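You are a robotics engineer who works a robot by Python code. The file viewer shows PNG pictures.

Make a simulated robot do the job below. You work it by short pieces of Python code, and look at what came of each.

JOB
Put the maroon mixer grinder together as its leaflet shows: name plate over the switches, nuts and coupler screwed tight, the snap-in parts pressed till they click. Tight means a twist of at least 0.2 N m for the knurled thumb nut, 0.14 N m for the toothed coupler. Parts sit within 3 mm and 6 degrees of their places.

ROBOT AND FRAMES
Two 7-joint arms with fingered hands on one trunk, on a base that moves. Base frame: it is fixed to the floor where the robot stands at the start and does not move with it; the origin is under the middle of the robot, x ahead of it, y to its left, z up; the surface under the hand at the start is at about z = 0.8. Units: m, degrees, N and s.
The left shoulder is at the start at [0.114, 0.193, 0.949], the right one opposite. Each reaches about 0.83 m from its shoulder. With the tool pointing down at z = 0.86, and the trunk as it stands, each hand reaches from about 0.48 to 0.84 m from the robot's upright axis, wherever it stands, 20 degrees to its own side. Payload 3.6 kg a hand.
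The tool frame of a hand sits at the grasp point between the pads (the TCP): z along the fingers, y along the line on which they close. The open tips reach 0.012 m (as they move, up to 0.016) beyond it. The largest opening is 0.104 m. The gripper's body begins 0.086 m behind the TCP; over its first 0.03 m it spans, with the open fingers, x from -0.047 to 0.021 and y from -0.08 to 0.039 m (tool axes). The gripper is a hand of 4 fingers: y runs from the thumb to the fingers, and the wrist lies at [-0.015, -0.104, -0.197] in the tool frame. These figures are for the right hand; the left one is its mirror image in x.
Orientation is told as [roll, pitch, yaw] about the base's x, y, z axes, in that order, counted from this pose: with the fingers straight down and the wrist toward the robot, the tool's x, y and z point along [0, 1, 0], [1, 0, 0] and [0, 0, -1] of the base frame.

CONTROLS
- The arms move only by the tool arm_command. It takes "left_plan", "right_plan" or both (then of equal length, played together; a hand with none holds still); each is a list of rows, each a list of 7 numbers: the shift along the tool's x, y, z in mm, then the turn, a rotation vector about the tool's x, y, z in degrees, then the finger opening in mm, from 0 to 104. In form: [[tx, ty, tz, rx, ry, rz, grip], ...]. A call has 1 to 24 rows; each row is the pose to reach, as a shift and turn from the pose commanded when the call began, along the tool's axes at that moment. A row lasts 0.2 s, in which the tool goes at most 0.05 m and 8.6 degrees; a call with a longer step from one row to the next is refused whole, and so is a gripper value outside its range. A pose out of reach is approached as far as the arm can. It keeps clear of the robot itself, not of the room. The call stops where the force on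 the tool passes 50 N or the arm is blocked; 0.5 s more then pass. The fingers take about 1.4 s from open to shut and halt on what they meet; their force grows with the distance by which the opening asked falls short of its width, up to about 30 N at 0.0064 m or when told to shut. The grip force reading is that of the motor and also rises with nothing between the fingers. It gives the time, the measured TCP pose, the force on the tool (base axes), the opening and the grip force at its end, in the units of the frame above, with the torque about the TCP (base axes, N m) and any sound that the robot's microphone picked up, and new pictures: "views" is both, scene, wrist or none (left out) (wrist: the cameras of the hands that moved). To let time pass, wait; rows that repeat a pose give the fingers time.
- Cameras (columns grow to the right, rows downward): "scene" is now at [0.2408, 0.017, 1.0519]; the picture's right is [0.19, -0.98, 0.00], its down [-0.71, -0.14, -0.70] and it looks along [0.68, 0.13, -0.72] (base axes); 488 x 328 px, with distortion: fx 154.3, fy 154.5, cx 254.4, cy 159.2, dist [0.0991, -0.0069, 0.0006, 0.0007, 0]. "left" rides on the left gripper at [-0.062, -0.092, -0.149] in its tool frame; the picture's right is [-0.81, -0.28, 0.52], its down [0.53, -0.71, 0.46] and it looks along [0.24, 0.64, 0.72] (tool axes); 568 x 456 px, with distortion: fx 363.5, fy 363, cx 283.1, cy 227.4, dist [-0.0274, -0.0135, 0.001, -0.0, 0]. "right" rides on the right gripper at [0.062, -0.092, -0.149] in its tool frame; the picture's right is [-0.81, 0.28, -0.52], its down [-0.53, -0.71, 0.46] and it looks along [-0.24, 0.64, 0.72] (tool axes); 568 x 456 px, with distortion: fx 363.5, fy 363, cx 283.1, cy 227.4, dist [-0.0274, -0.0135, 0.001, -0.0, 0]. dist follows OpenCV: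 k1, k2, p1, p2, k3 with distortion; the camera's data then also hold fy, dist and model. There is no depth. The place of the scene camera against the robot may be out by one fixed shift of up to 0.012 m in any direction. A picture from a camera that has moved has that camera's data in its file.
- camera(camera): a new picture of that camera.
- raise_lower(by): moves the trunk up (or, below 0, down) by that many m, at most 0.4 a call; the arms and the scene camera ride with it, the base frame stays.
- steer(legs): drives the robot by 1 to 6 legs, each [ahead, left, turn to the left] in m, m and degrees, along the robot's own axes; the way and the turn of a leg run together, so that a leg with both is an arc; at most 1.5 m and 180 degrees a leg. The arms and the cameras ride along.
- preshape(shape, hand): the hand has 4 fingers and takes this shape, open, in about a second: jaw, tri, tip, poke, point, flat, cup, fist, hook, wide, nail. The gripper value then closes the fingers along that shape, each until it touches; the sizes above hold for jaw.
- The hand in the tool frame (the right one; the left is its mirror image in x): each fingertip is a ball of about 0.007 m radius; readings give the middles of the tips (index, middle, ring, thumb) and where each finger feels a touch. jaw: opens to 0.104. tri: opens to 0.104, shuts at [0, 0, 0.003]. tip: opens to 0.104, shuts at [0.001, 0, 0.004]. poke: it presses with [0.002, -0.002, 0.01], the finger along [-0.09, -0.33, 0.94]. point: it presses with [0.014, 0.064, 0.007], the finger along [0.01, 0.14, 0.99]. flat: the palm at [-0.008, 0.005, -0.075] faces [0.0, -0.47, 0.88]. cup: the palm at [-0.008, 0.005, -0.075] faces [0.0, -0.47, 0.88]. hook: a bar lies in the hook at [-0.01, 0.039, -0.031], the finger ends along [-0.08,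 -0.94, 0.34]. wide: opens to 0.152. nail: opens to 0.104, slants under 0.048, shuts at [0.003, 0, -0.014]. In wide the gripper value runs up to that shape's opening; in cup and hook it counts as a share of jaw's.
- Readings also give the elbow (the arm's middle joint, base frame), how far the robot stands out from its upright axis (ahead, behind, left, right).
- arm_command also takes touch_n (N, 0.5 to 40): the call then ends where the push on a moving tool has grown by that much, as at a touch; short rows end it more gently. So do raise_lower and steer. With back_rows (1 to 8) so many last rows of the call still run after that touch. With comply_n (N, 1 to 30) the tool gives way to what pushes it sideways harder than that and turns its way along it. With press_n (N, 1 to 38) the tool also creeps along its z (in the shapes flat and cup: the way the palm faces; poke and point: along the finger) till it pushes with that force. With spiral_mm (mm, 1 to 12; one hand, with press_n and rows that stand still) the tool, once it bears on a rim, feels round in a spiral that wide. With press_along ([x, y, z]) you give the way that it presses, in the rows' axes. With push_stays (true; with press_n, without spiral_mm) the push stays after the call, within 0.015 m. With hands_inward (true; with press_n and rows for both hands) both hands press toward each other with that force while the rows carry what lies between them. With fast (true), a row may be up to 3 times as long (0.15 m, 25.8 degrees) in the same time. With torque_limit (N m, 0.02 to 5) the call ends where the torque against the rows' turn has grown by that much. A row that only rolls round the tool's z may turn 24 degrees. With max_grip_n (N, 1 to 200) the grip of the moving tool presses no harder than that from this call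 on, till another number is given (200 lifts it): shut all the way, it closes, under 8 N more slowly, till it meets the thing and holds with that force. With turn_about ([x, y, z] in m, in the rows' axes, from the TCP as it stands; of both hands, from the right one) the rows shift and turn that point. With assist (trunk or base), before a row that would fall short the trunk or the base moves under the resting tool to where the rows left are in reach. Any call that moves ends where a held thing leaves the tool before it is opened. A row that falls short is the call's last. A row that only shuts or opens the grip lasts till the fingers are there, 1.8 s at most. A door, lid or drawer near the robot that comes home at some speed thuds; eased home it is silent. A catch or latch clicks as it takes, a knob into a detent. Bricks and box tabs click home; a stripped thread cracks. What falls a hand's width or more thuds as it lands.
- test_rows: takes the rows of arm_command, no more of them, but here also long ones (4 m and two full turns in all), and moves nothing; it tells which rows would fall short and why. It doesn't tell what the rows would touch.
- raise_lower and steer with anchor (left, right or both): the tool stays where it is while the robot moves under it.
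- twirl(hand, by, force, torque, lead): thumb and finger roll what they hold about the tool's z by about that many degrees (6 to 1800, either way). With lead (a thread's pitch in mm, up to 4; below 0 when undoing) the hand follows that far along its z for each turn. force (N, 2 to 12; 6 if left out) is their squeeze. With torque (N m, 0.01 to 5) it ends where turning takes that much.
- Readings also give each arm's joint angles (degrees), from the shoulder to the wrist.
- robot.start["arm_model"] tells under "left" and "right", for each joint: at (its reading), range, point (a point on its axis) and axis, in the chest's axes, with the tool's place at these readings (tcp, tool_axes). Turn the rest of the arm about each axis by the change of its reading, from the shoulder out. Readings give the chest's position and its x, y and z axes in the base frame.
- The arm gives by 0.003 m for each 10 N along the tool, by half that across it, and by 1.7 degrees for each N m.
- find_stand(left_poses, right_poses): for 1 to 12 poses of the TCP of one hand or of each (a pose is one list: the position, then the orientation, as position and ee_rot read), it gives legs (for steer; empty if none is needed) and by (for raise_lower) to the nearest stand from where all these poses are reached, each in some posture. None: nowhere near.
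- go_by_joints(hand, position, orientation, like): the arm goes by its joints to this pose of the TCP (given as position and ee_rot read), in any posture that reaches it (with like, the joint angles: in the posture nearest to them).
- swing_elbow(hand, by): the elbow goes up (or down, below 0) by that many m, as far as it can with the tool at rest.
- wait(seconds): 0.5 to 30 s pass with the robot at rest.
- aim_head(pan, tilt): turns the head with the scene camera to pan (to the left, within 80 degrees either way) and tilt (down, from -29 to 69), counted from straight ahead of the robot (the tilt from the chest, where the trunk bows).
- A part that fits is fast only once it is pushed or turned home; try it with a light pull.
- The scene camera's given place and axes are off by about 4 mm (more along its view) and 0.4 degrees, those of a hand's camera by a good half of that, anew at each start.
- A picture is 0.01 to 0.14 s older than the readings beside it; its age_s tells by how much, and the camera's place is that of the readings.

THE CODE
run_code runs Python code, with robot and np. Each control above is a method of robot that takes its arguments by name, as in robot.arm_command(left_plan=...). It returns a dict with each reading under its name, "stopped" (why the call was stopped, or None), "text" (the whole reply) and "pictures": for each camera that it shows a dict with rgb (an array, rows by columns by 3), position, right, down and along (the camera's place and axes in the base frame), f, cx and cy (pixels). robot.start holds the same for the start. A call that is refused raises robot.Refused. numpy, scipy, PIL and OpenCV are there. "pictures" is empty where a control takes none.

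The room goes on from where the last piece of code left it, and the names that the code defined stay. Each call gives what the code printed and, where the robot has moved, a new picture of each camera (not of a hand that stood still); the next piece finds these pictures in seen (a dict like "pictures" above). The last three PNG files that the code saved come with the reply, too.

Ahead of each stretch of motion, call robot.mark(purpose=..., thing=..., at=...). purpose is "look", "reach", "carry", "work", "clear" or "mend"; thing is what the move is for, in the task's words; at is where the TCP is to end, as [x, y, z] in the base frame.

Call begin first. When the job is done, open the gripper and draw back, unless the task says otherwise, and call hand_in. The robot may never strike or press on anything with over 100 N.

Request:
begin()

```text
The code runs in /workdir/runs/start0.
time_s: 0.0
left_position: [0.4853, 0.2264, 1.0257]
left_ee_rot: [0.0, -0.1, 0.0]
left_wrist_force: [0.6, -0.1, -0.2]
left_ft_torque: [0.01, 0.0, -0.04]
left_width: 0.1037
left_grip_force: 0.1
left_shape: jaw
left_fingertips: [[-0.0064, 0.0581, 0.0033], [0.0108, 0.0596, 0.0036], [0.028, 0.0597, 0.0003], [0.0, -0.0587, 0.0018]]
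left_joint angles: [144.5, 53.7, -49.0, 111.9, 85.0, -115.2, 52.2]
left_elbow: [0.3048, 0.4323, 1.0163]
right_position: [0.4431, -0.1583, 1.0916]
right_ee_rot: [0.1, 0.0, 0.0]
right_wrist_force: [0.2, 0.0, -0.6]
right_ft_torque: [-0.01, 0.01, -0.03]
right_width: 0.1033
right_grip_force: 0.0
right_shape: jaw
right_fingertips: [[0.0053, 0.0576, 0.0035], [-0.0106, 0.0589, 0.0038], [-0.0273, 0.0591, 0.0002], [0.0007, -0.0594, 0.0024]]
right_joint angles: [167.1, 44.2, -63.5, 106.1, -82.6, 115.2, -116.5]
right_elbow: [0.3048, -0.3915, 1.1033]
trunk travel left (down, up): [-0.179, 0.357]
robot x, y, heading: [0.0023, -0.0046, 0.1]
stands out: [0.561, 0.298, 0.509, 0.466]
chest position: [0.1002, 0.0001, 0.962]
chest axes: [[0.7589, 0.0, -0.6512], [0.0, 1.0, 0.0], [0.6512, 0.0, 0.7589]]
head pan, tilt: [10.9, 45.9]
at 0 s; pictures: scene, right, left
```

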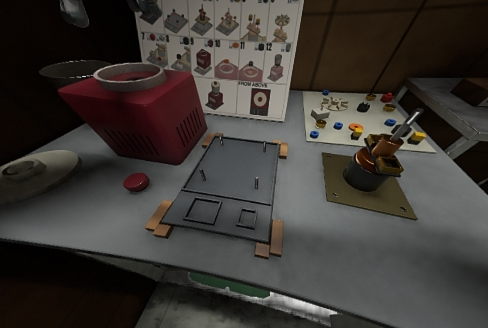

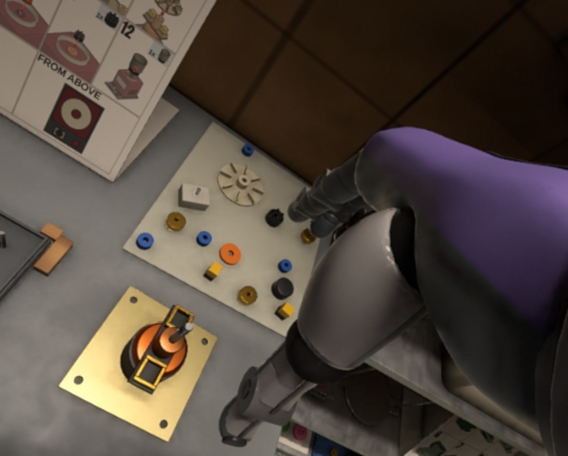

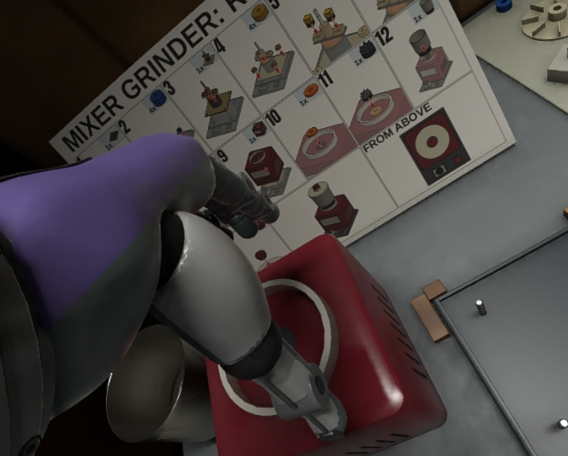

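```python
import cv2, os
from PIL import Image
print(os.getcwd())
print(robot.start.keys())
for k,v in robot.start['pictures'].items():
    print(k,{a:(b if a!='rgb' else b.shape) for a,b in v.items()})
print(robot.start['arm_model'])
def save(p,name,s=2,box=None):
    im=p['rgb'] if isinstance(p,dict) else p
    if box is not None: im=im[box[1]:box[3],box[0]:box[2]]
    im=cv2.resize(im,None,fx=s,fy=s,interpolation=cv2.INTER_CUBIC)
    Image.fromarray(im).save(name)
P=robot.start['pictures']
save(P['scene'],'s0.png',3)
save(P['left'],'l0.png',3)
save(P['right'],'r0.png',3)
print([a for a in dir(robot) if not a.startswith('_')])
```

```text
/workdir/runs/start0
dict_keys(['stopped', 'text', 'time_s', 'left_position', 'left_ee_rot', 'left_wrist_force', 'left_ft_torque', 'left_width', 'left_grip_force', 'left_shape', 'left_fingertips', 'left_joint angles', 'left_elbow', 'right_position', 'right_ee_rot', 'right_wrist_force', 'right_ft_torque', 'right_width', 'right_grip_force', 'right_shape', 'right_fingertips', 'right_joint angles', 'right_elbow', 'trunk travel left (down, up)', 'robot x, y, heading', 'stands out', 'chest position', 'chest axes', 'head pan, tilt', 'pictures', 'arm_model'])
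scene {'position': array([0.2408, 0.017 , 1.0519]), 'right': array([ 0.1888, -0.982 ,  0.    ]), 'down': array([-0.7054, -0.1356, -0.6957]), 'along': array([ 0.6832,  0.1314, -0.7184]), 'f': 154.3, 'cx': 254.4, 'cy': 159.2, 'fy': 154.5, 'dist': array([ 0.0991, -0.0069,  0.0006,  0.0007,  0.    ]), 'model': 'radial', 'age_s': 0.072, 'rgb': (328, 488, 3)}
right {'position': array([ 0.352 , -0.0946,  1.241 ]), 'right': array([ 0.2757, -0.8105,  0.5168]), 'down': array([-0.7128, -0.5331, -0.4557]), 'along': array([ 0.6448, -0.2428, -0.7248]), 'f': 363.5, 'cx': 283.1, 'cy': 227.4, 'fy': 363.0, 'dist': array([-0.0274, -0.0135,  0.001 , -0.    ,  0.    ]), 'model': 'radial', 'age_s': 0.076, 'rgb': (456, 568, 3)}
left {'position': array([0.3928, 0.1656, 1.1742]), 'right': array([-0.2755, -0.8106, -0.5166]), 'down': array([-0.7133,  0.5327, -0.4555]), 'along': array([ 0.6444,  0.2431, -0.725 ]), 'f': 363.5, 'cx': 283.1, 'cy': 227.4, 'fy': 363.0, 'dist': array([-0.0274, -0.0135,  0.001 , -0.    ,  0.    ]), 'model': 'radial', 'age_s': 0.086, 'rgb': (456, 568, 3)}
{'left': {'at': [144.54, 53.73, -48.99, 111.92, 84.99, -115.17, 52.2], 'range': [[-66.0, 170.0], [-23.0, 147.0], [-147.0, 147.0], [2.0, 144.0], [-164.0, 164.0], [-115.0, 115.0], [-172.0, 172.0]], 'point': [[0.02, 0.1246, 0.0], [0.02, 0.1926, 0.0], [0.0521, 0.2681, 0.0451], [0.1218, 0.4311, 0.1759], [0.1018, 0.3822, 0.2568], [0.0437, 0.2421, 0.3808], [0.0974, 0.2421, 0.369]], 'axis': [[0.0, -1.0, 0.0], [-0.8145, 0.0, 0.5801], [-0.3432, -0.8062, -0.4819], [0.9215, -0.3882, -0.0069], [0.2966, 0.7151, -0.633], [-0.1692, -0.613, -0.7718], [-0.9768, -0.0001, 0.2141]], 'slides': [False, False, False, False, False, False, False], 'tcp': [0.2514, 0.2271, 0.2991], 'tool_axes': [[-0.0001, 1.0, -0.0001], [0.7589, 0.0001, 0.6512], [0.6512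, 0.0, -0.7589]]}, 'right': {'at': [167.1, 44.24, -63.45, 106.14, -82.61, 115.16, -116.54], 'range': [[-66.0, 170.0], [-23.0, 147.0], [-147.0, 147.0], [2.0, 144.0], [-164.0, 164.0], [-115.0, 115.0], [-172.0, 172.0]], 'point': [[0.02, -0.1246, 0.0], [0.02, -0.1926, 0.0], [0.035, -0.2579, 0.0654], [0.0613, -0.3916, 0.2385], [0.033, -0.3313, 0.3086], [-0.0315, -0.1728, 0.4038], [0.0223, -0.1727, 0.3921]], 'axis': [[0.0, -1.0, 0.0], [0.9748, 0.0, -0.2232], [0.1599, -0.6976, 0.6984], [-0.9416, -0.3202, -0.1043], [-0.3291, 0.8096, 0.486], [-0.1917, 0.4467, -0.8739], [0.9768, 0.0004, -0.214]], 'slides': [False, False, False, False, False, False, False], 'tcp': [0.1763, -0.1577, 0.3222], 'tool_axes': [[-0.0005, 1.0, -0.0001], [0.7588, 0.0004, 0.6513], [0.6513, 0.0003, -0.7588]]}}
['Refused', 'start']
at 0 s; pictures: s0.png, l0.png, r0.png
```

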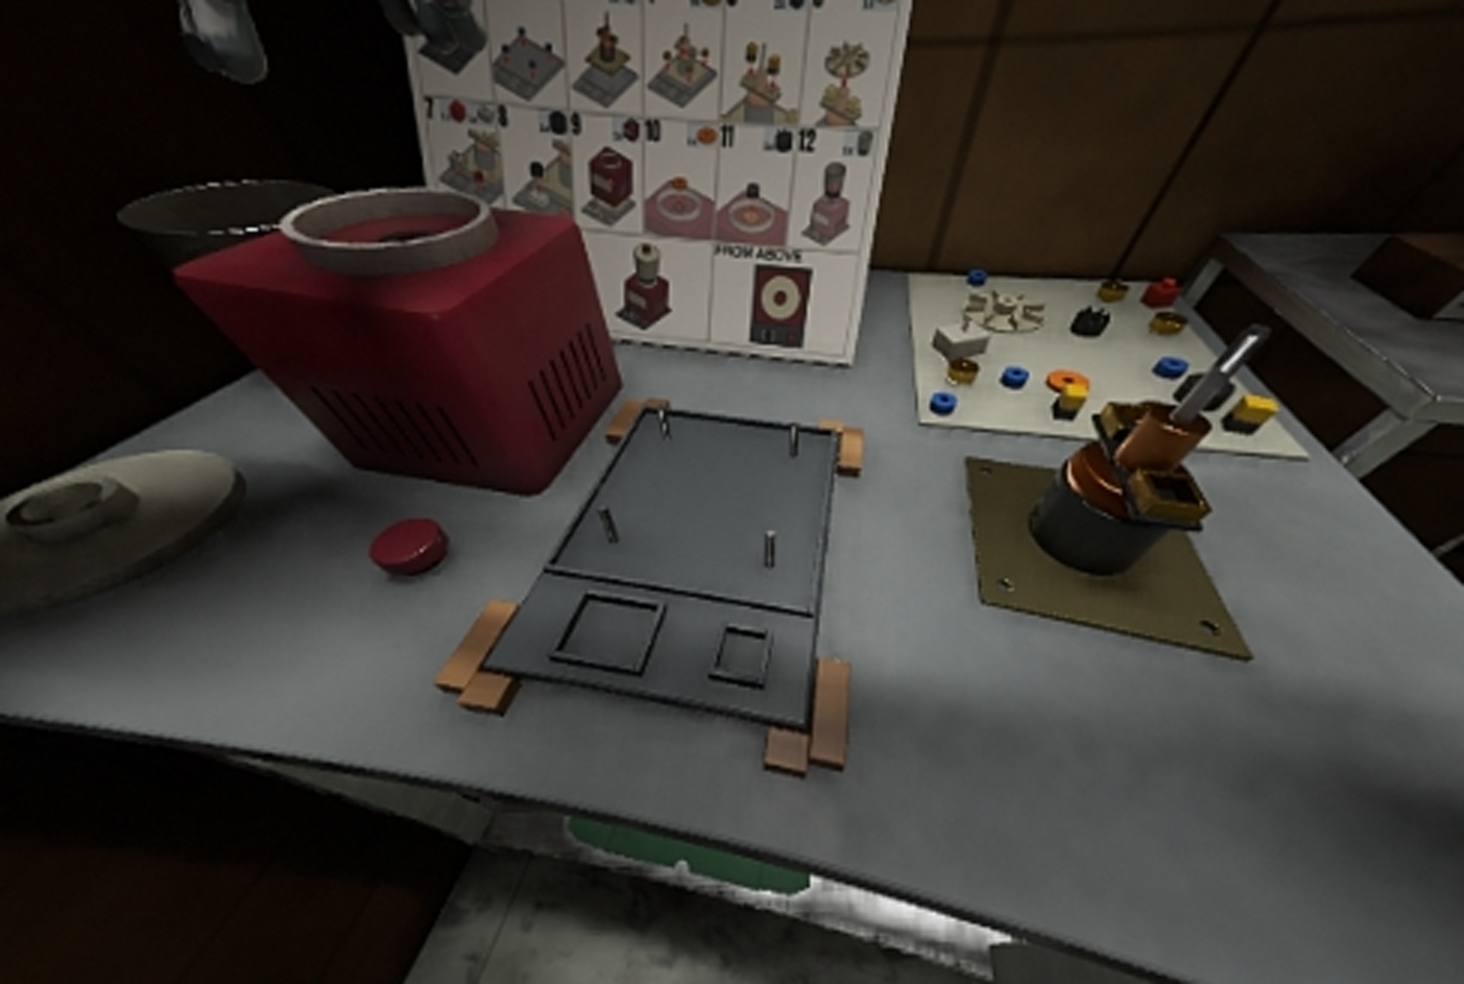

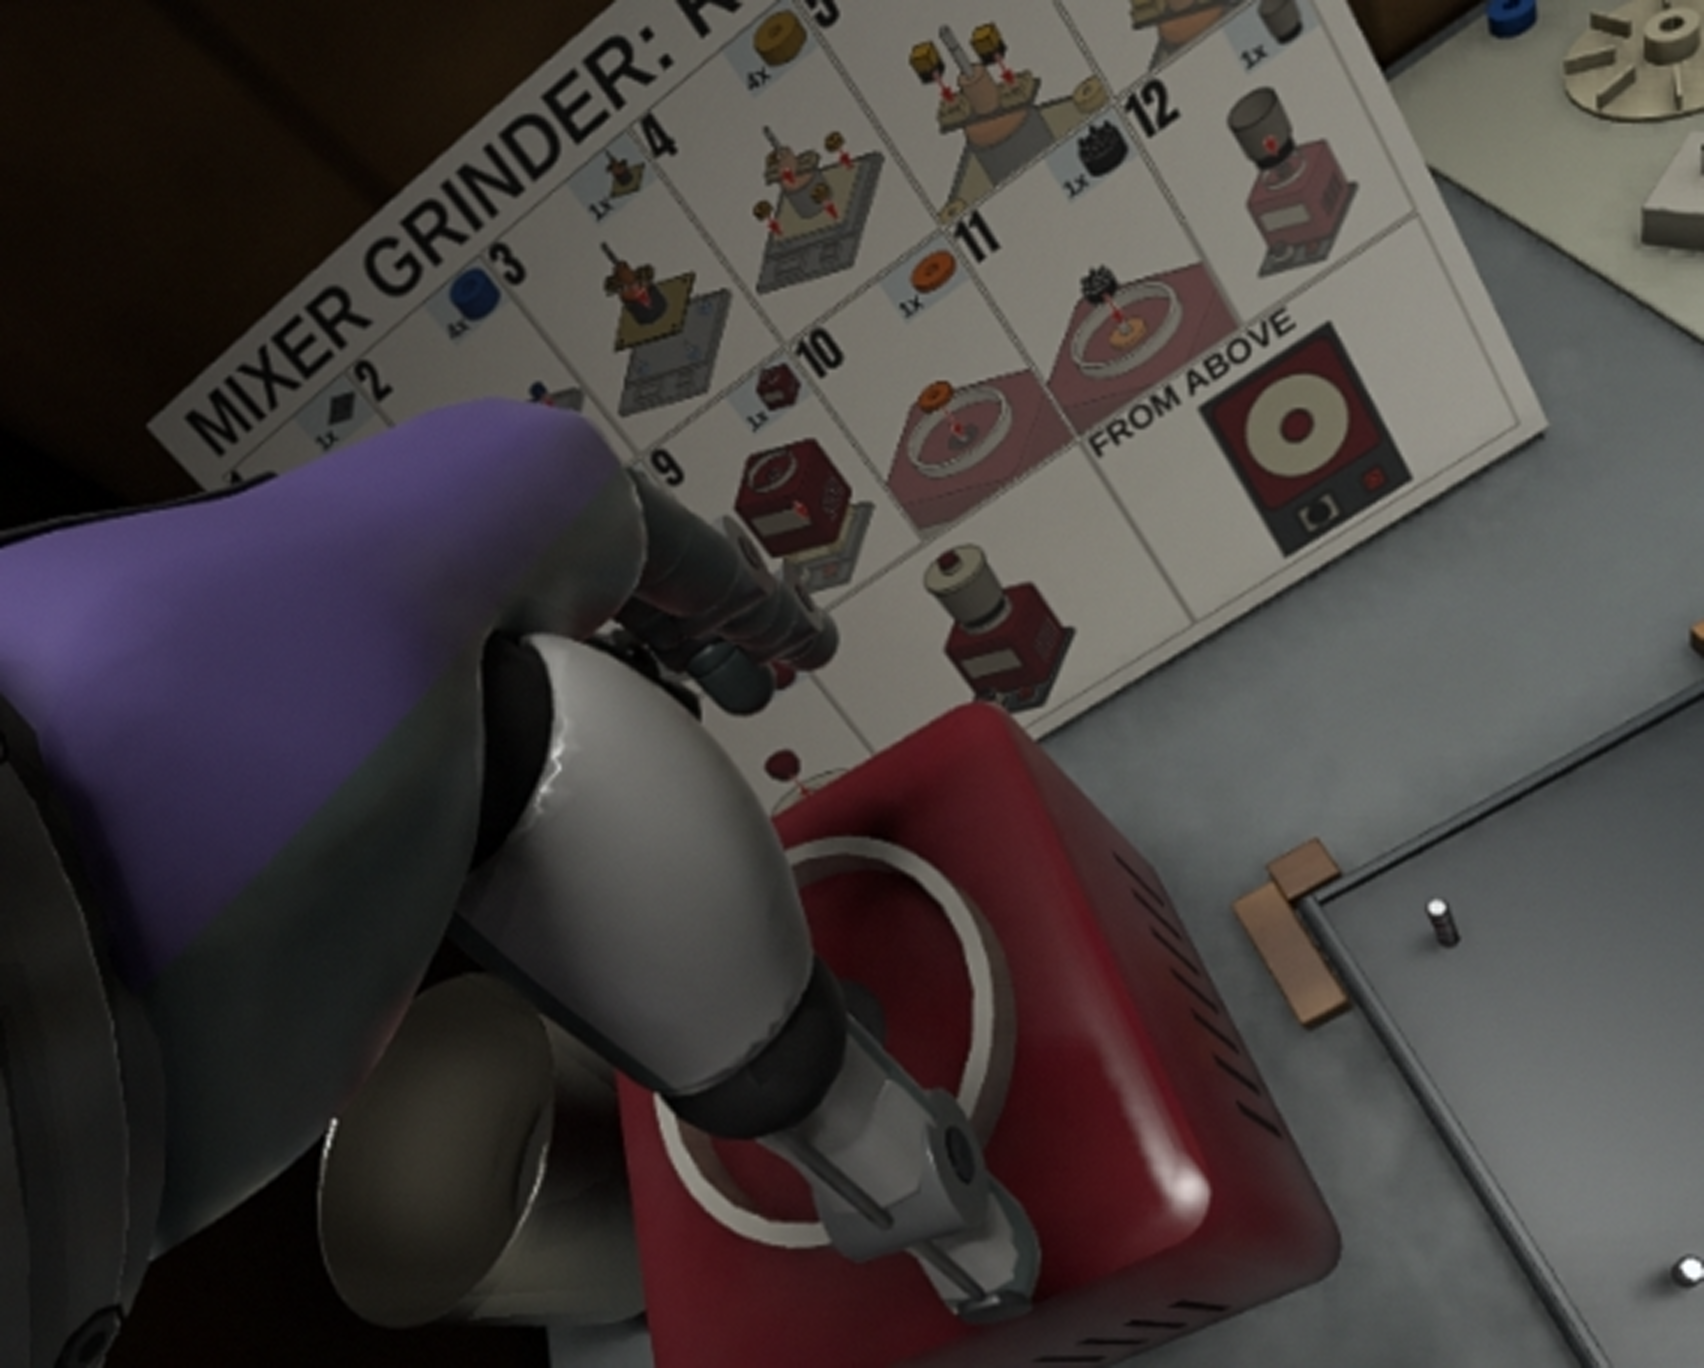

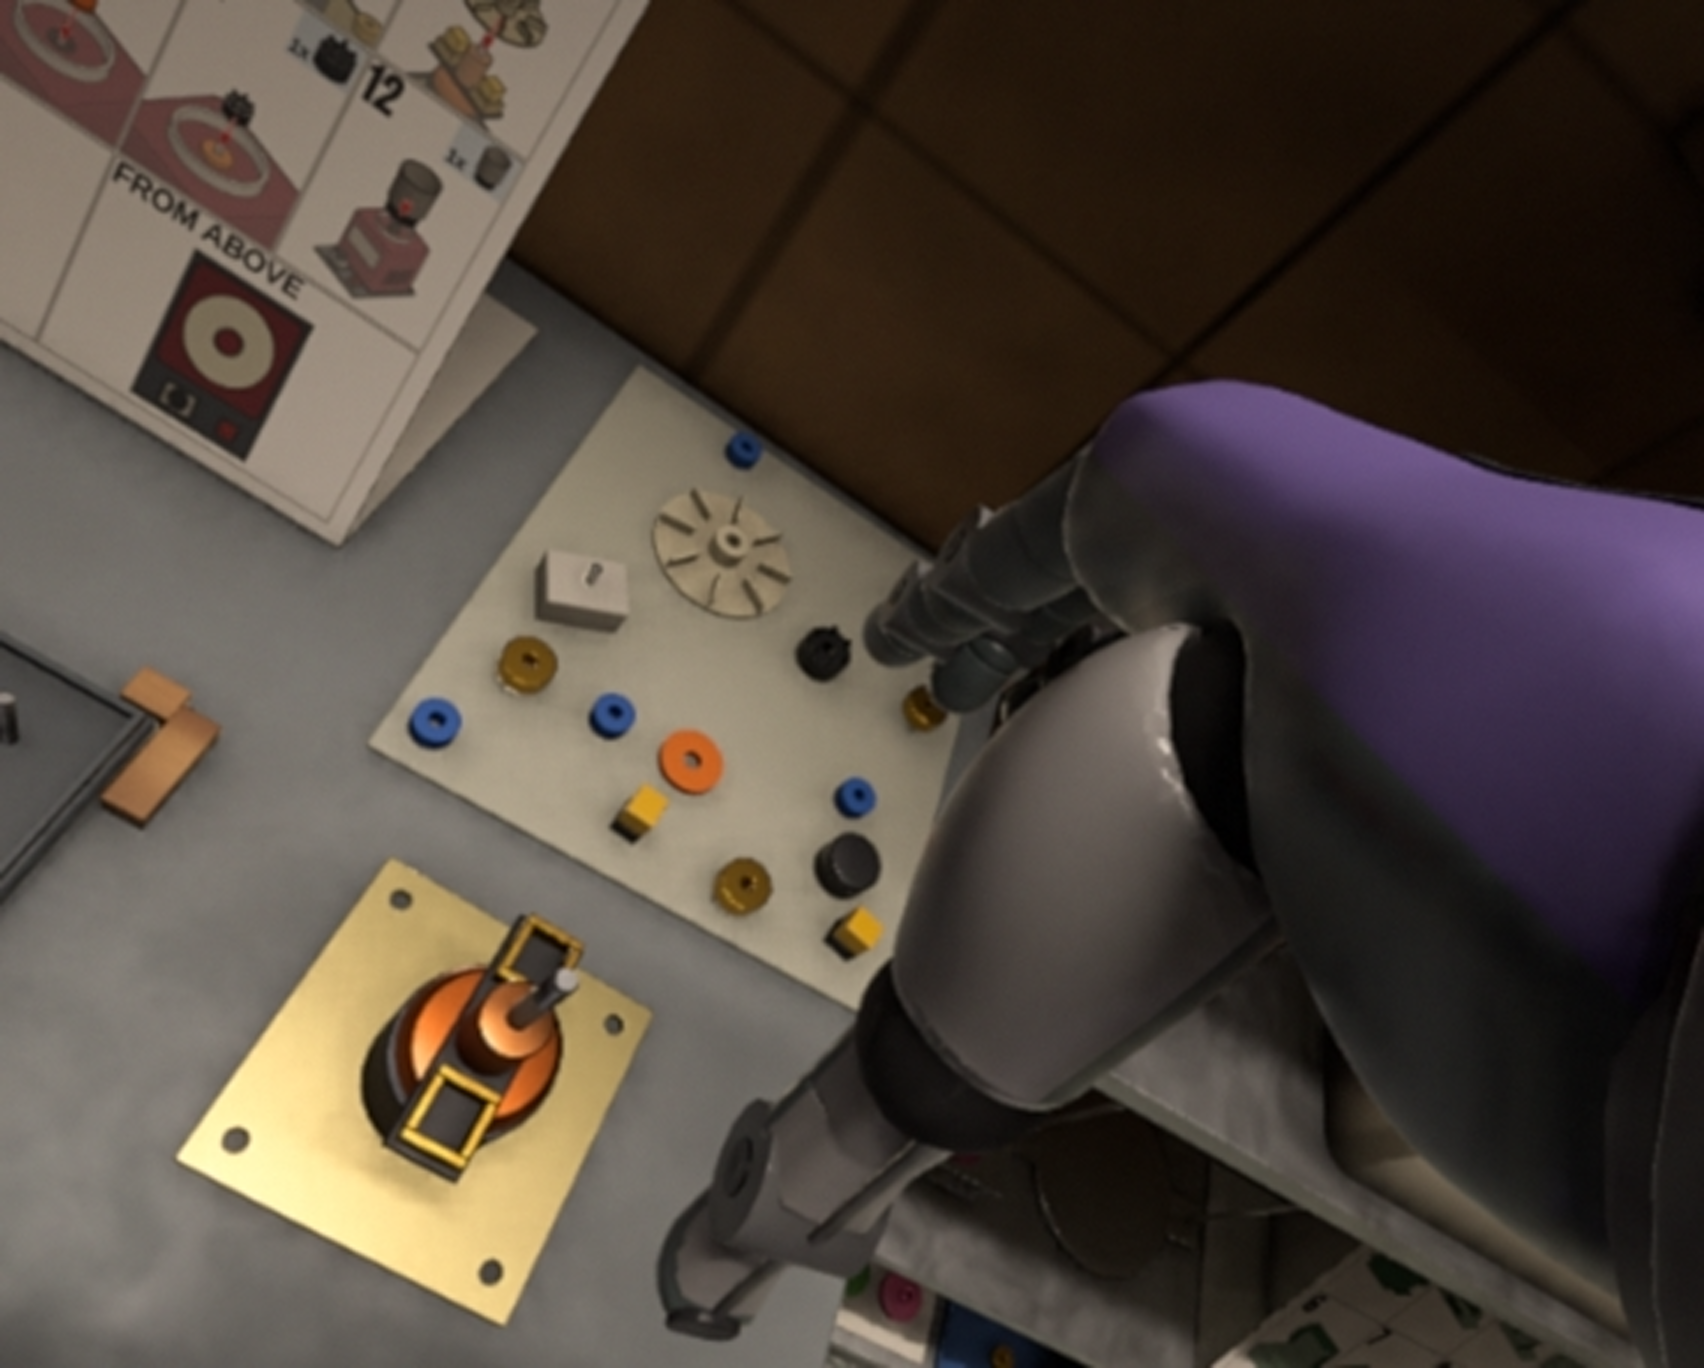

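```python
import pickle
from scipy.spatial.transform import Rotation as Rot
np.set_printoptions(precision=4,suppress=True,linewidth=150)
def Kof(p): return np.array([[p['f'],0,p['cx']],[0,p.get('fy',p['f']),p['cy']],[0,0,1.]])
def Rof(p): return np.array([p['right'],p['down'],p['along']]).T
def ray(p,uv):
    n=cv2.undistortPointsIter(np.array(uv,float).reshape(-1,1,2),Kof(p),np.array(p['dist'],float),None,None,(cv2.TERM_CRITERIA_COUNT|cv2.TERM_CRITERIA_EPS,100,1e-10)).reshape(-1,2)
    d=np.c_[n,np.ones(len(n))]@Rof(p).T
    d/=np.linalg.norm(d,axis=1,keepdims=True)
    return d if np.ndim(uv)>1 else d[0]
def onz(p,uv,z):
    d=ray(p,uv); o=np.array(p['position'])
    t=(z-o[2])/d[...,2]
    return o+d*t[...,None] if d.ndim>1 else o+d*t
def proj(p,X):
    X=np.array(X,float); sh=X.shape
    c=(X.reshape(-1,3)-p['position'])@Rof(p)
    x=c[:,0]/c[:,2];y=c[:,1]/c[:,2]
    k1,k2,p1,p2,k3=p['dist']; r2=x*x+y*y
    rad=1+k1*r2+k2*r2**2+k3*r2**3
    xd=x*rad+2*p1*x*y+p2*(r2+2*x*x); yd=y*rad+p1*(r2+2*y*y)+2*p2*x*y
    u=np.c_[xd*p['f']+p['cx'],yd*p['fy']+p['cy']]
    u[(c[:,2]<=0)|(r2>6)]=-1e4
    return u.reshape(sh[:-1]+(2,))
def tri(obs):
    A=np.zeros((3,3));b=np.zeros(3)
    for p,uv in obs:
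        d=ray(p,uv);M=np.eye(3)-np.outer(d,d);A+=M;b+=M@p['position']
    X=np.linalg.solve(A,b)
    return X,[proj(p,X)-uv for p,uv in obs]
def ortho(p,xr,yr,z,res=0.0005):
    # picture up = +x, left = +y
    xs=np.arange(xr[1],xr[0],-res); ys=np.arange(yr[1],yr[0],-res)
    X,Y=np.meshgrid(xs,ys,indexing='ij')
    u=proj(p,np.stack([X,Y,np.full_like(X,z)],-1)).astype(np.float32)
    return cv2.remap(p['rgb'],u[...,0],u[...,1],cv2.INTER_CUBIC)
def avg(cam,n=6):
    ps=[robot.camera(camera=cam)['pictures'][cam] for i in range(n)]
    p=dict(ps[-1]); p['rgb']=np.mean([q['rgb'].astype(np.float32) for q in ps],0).round().astype(np.uint8); return p
L0=avg('left');R0=avg('right');S0=avg('scene')
robot.mark(purpose='look',thing='leaflet and parts',at=robot.start['left_position'])
r=robot.aim_head(pan=25,tilt=22)
S1=avg('scene')
print(r['text'])
save(S1,'s1.png',3)
```

```text
time_s: 1.3
left_position: [0.4853, 0.2264, 1.0257]
left_ee_rot: [0.0, -0.1, 0.0]
left_wrist_force: [1.1, -0.4, 0.5]
left_ft_torque: [-0.02, 0.01, 0.02]
left_width: 0.1037
left_grip_force: 0.0
left_shape: jaw
left_fingertips: [[-0.0064, 0.0581, 0.0033], [0.0108, 0.0596, 0.0036], [0.028, 0.0597, 0.0003], [0.0, -0.0587, 0.0018]]
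left_joint angles: [144.5, 53.7, -49.0, 111.9, 85.0, -115.2, 52.2]
left_elbow: [0.3048, 0.4323, 1.0163]
right_position: [0.4431, -0.1582, 1.0916]
right_ee_rot: [0.1, 0.0, 0.0]
right_wrist_force: [-0.1, -0.6, -0.3]
right_ft_torque: [0.02, -0.02, 0.03]
right_width: 0.1033
right_grip_force: 0.1
right_shape: jaw
right_fingertips: [[0.0053, 0.0576, 0.0035], [-0.0106, 0.0589, 0.0038], [-0.0273, 0.0591, 0.0002], [0.0007, -0.0594, 0.0024]]
right_joint angles: [167.1, 44.2, -63.5, 106.1, -82.6, 115.2, -116.5]
right_elbow: [0.3048, -0.3915, 1.1033]
trunk travel left (down, up): [-0.179, 0.357]
robot x, y, heading: [0.0023, -0.0046, 0.1]
stands out: [0.561, 0.298, 0.509, 0.466]
chest position: [0.1002, 0.0001, 0.962]
chest axes: [[0.7589, 0.0, -0.6512], [0.0, 1.0, 0.0], [0.6512, 0.0, 0.7589]]
head pan, tilt: [25.0, 22.1]
at 1 s; pictures: scene, s1.png
```

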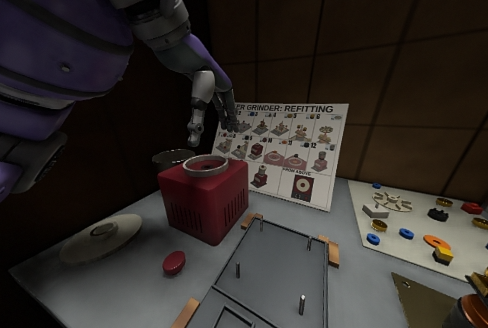

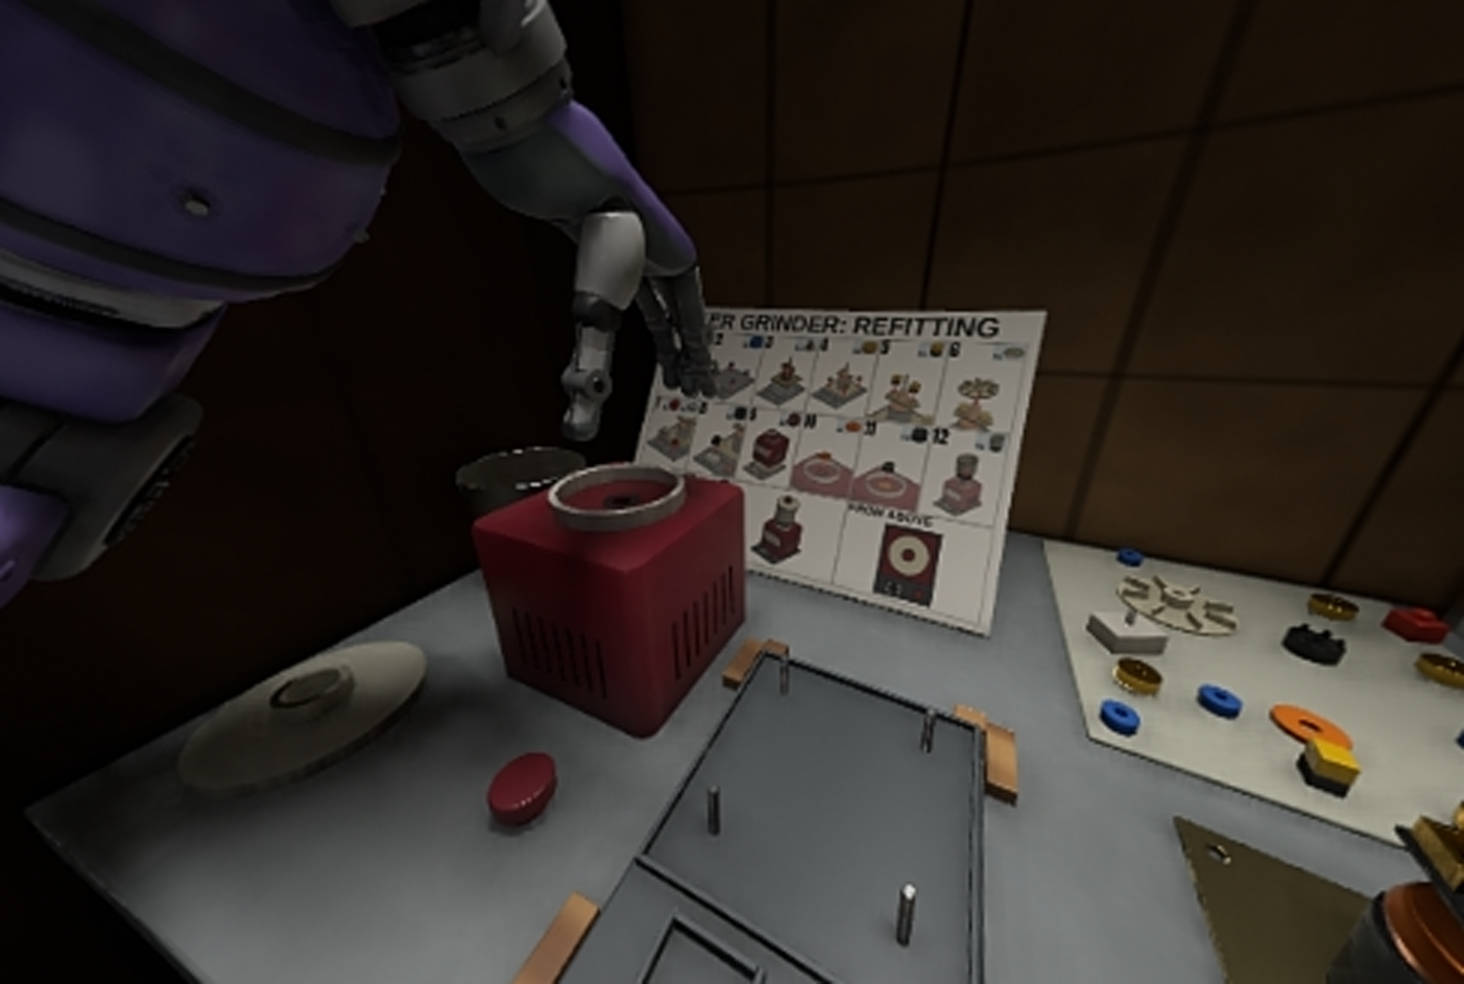

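```python
r=robot.aim_head(pan=-25,tilt=42)
S2=avg('scene')
def gam(im,g=0.7): return (255*(im/255.)**g).astype(np.uint8)
save(gam(S2['rgb']),'s2.png',3)
save(gam(L0['rgb']),'l1.png',5,(150,0,520,260))
save(gam(S0['rgb']),'s0c.png',8,(130,0,310,130))
for s in (S0,S1,S2): print(s['position'],s['along'])
```

```text
[0.2408 0.017  1.0519] [ 0.6832  0.1314 -0.7184]
[0.2479 0.0445 1.0931] [ 0.8398  0.3919 -0.3757]
[ 0.2373 -0.0396  1.0583] [ 0.6736 -0.3154 -0.6684]
at 3 s; pictures: scene, s2.png, l1.png, s0c.png
```

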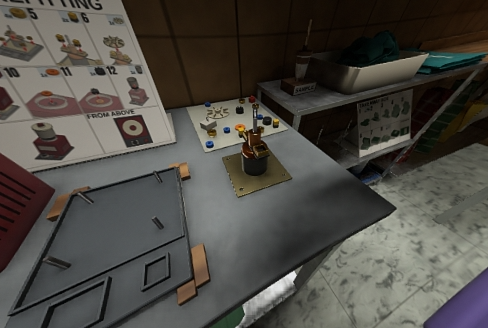

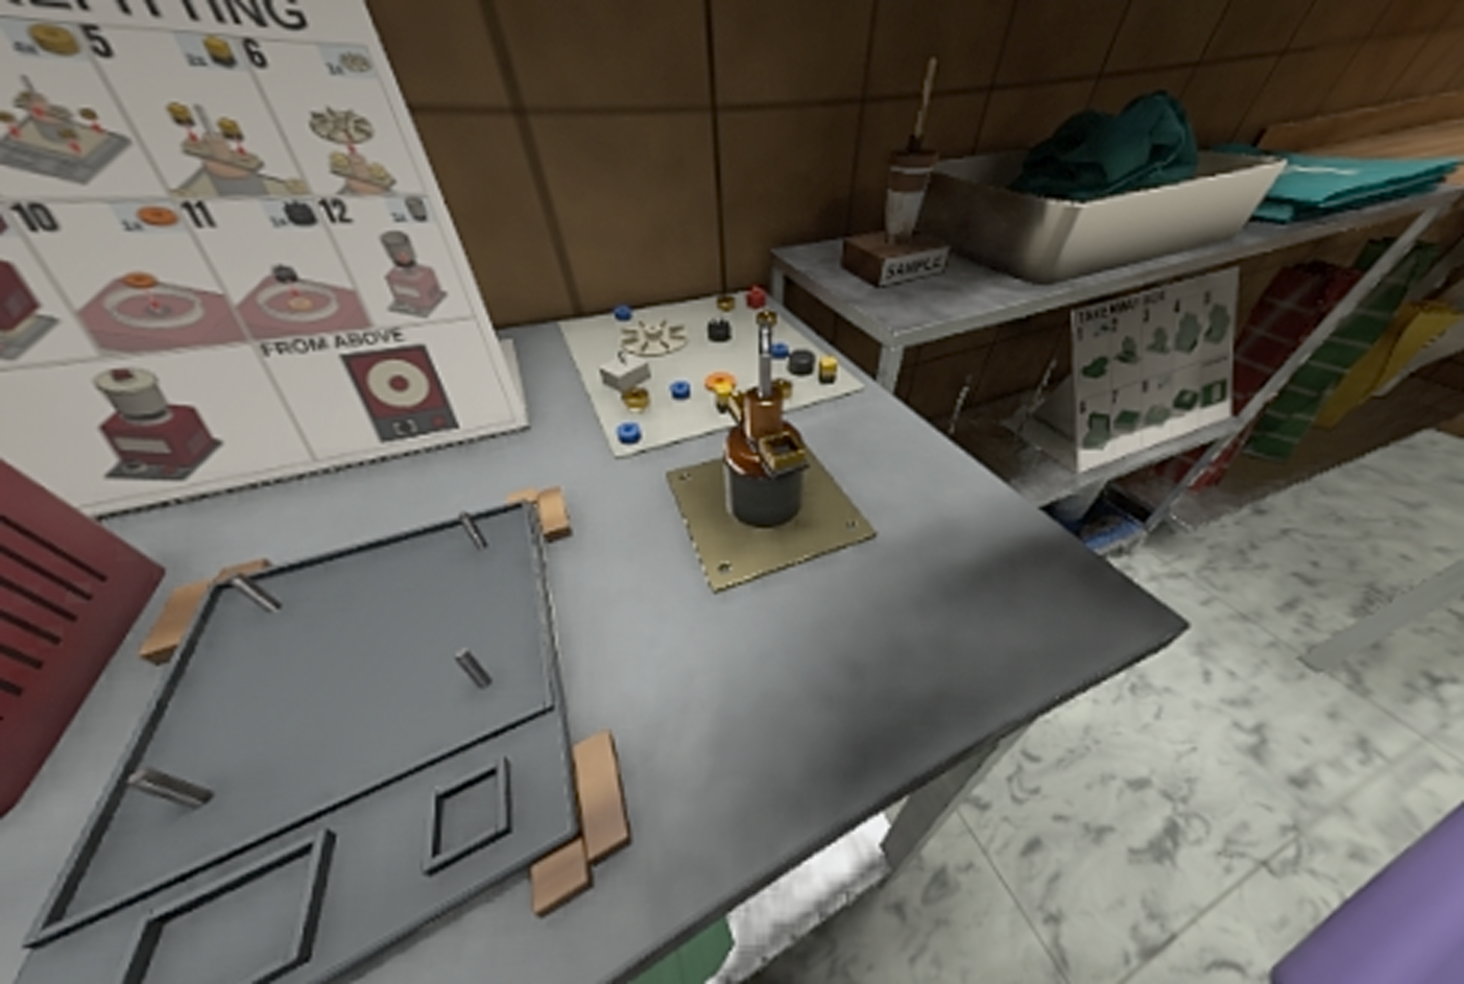

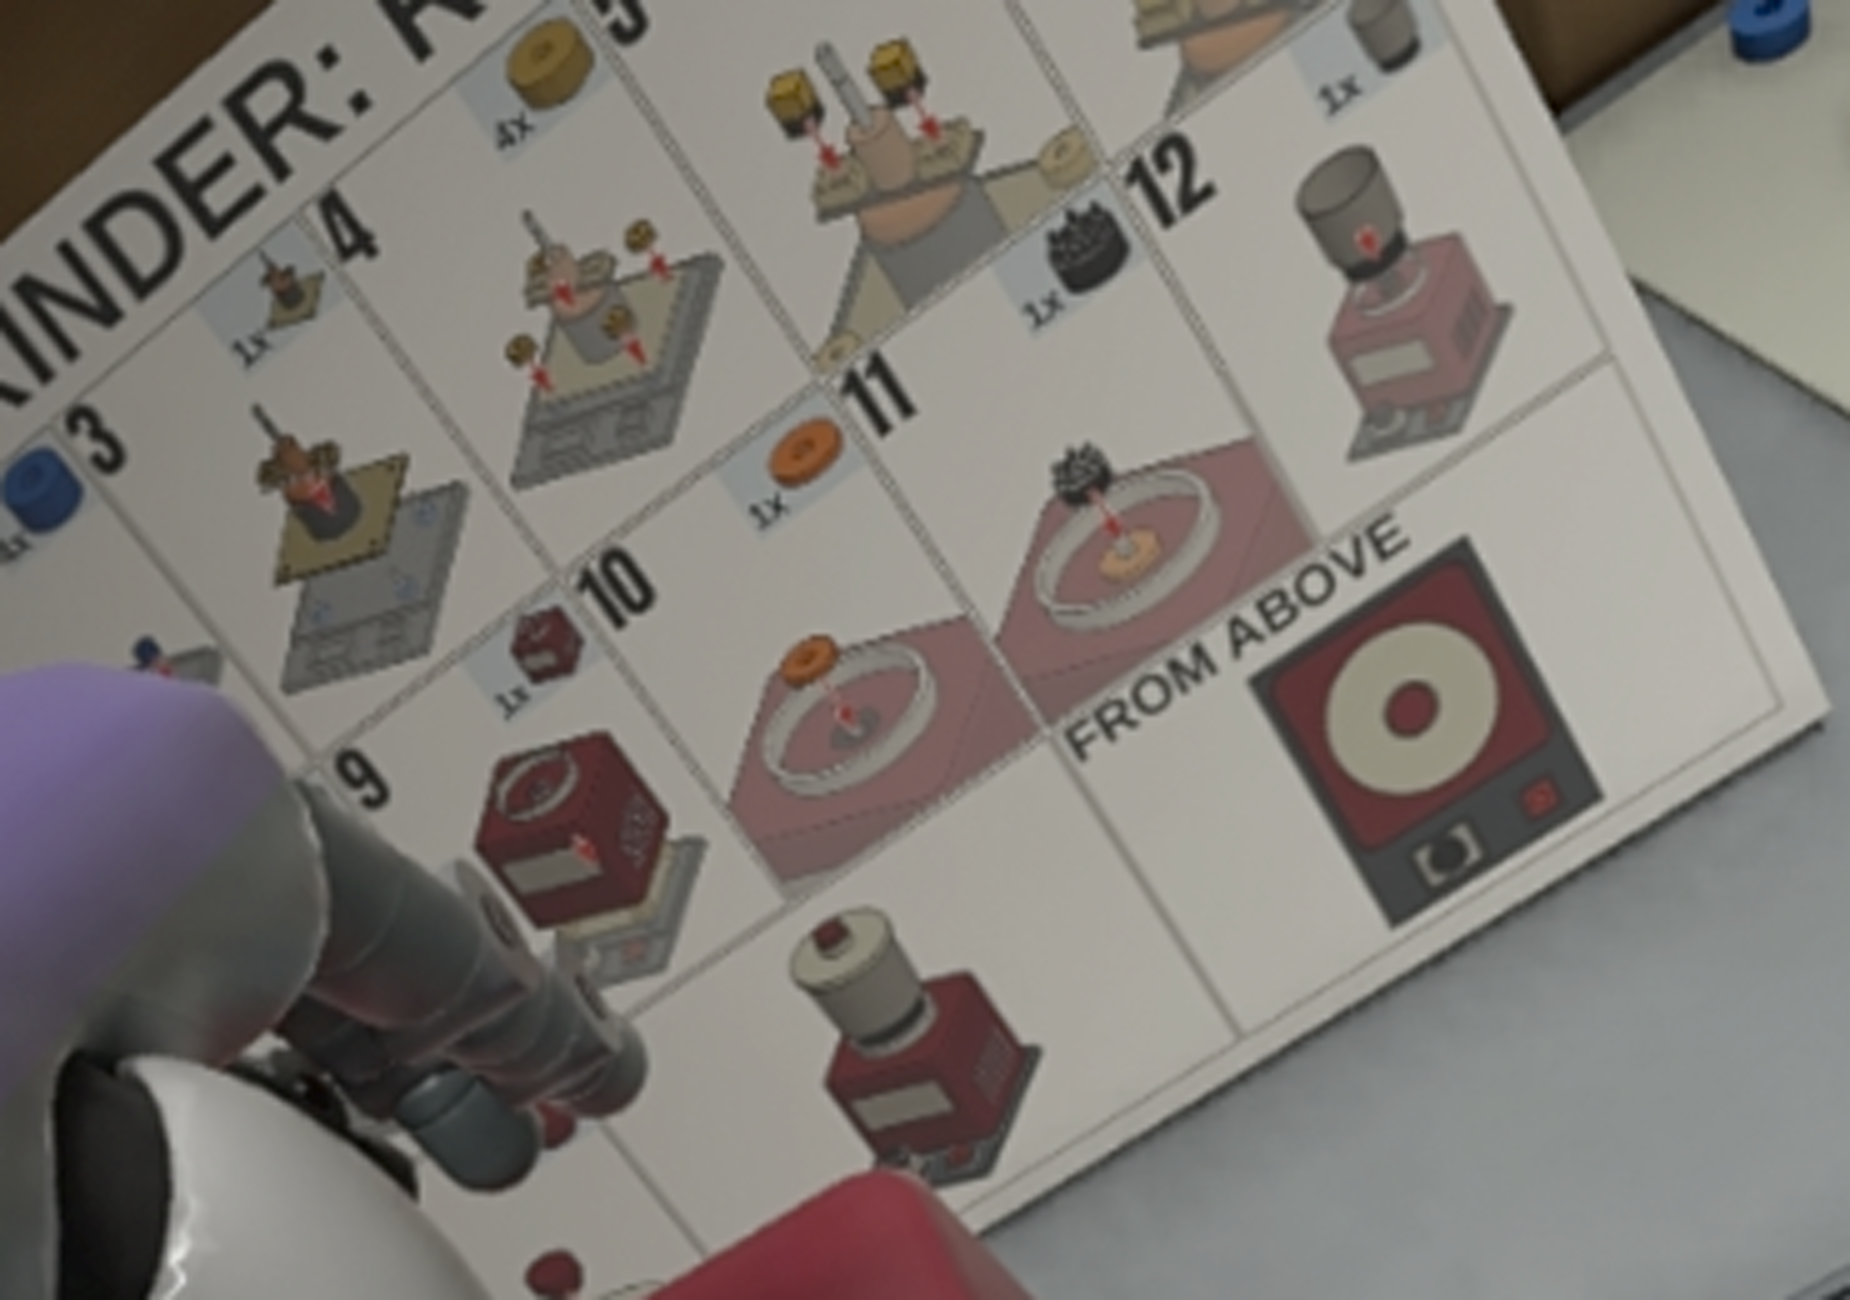

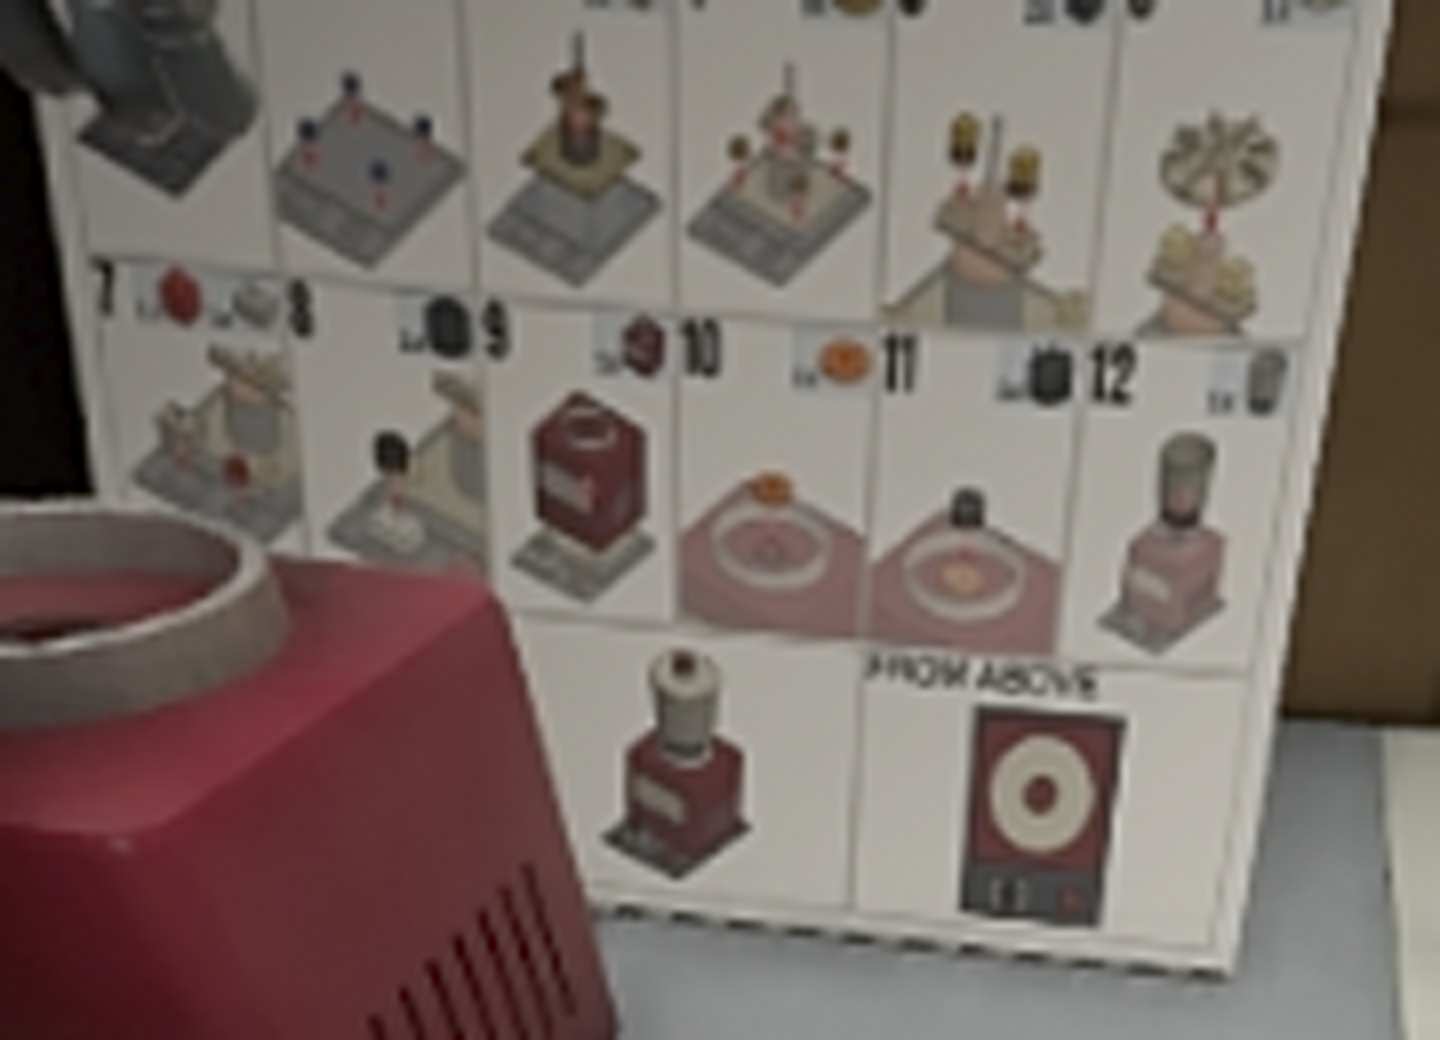

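```python
def grid(im,xr,yr,res,step=0.05):
    im=im.copy()
    for x in np.arange(np.ceil(xr[0]/step)*step,xr[1],step):
        v=int(round((xr[1]-x)/res)); cv2.line(im,(0,v),(12,v),(0,255,0),1); cv2.putText(im,'%.2f'%x,(14,v+4),0,0.45,(0,255,0),1)
        for y in np.arange(np.ceil(yr[0]/step)*step,yr[1],step):
            u=int(round((yr[1]-y)/res)); cv2.drawMarker(im,(u,v),(0,255,0),cv2.MARKER_CROSS,7,1)
    for y in np.arange(np.ceil(yr[0]/step)*step,yr[1],step):
        u=int(round((yr[1]-y)/res)); cv2.putText(im,'%.2f'%y,(u-18,14),0,0.45,(0,255,0),1)
    return im
def so(p,name,xr,yr,z,res=0.0005,step=0.05,g=0.7):
    Image.fromarray(grid(gam(ortho(p,xr,yr,z,res),g),xr,yr,res,step)).save(name)
so(S0,'o1.png',(0.25,0.85),(-0.45,0.55),0.8,0.0006)
so(R0,'o2.png',(0.3,0.8),(-0.45,0.05),0.8,0.0004)
so(S2,'o3.png',(0.25,0.85),(-0.45,0.2),0.8,0.0005)
```

```text
at 3 s; pictures: o1.png, o2.png, o3.png
```

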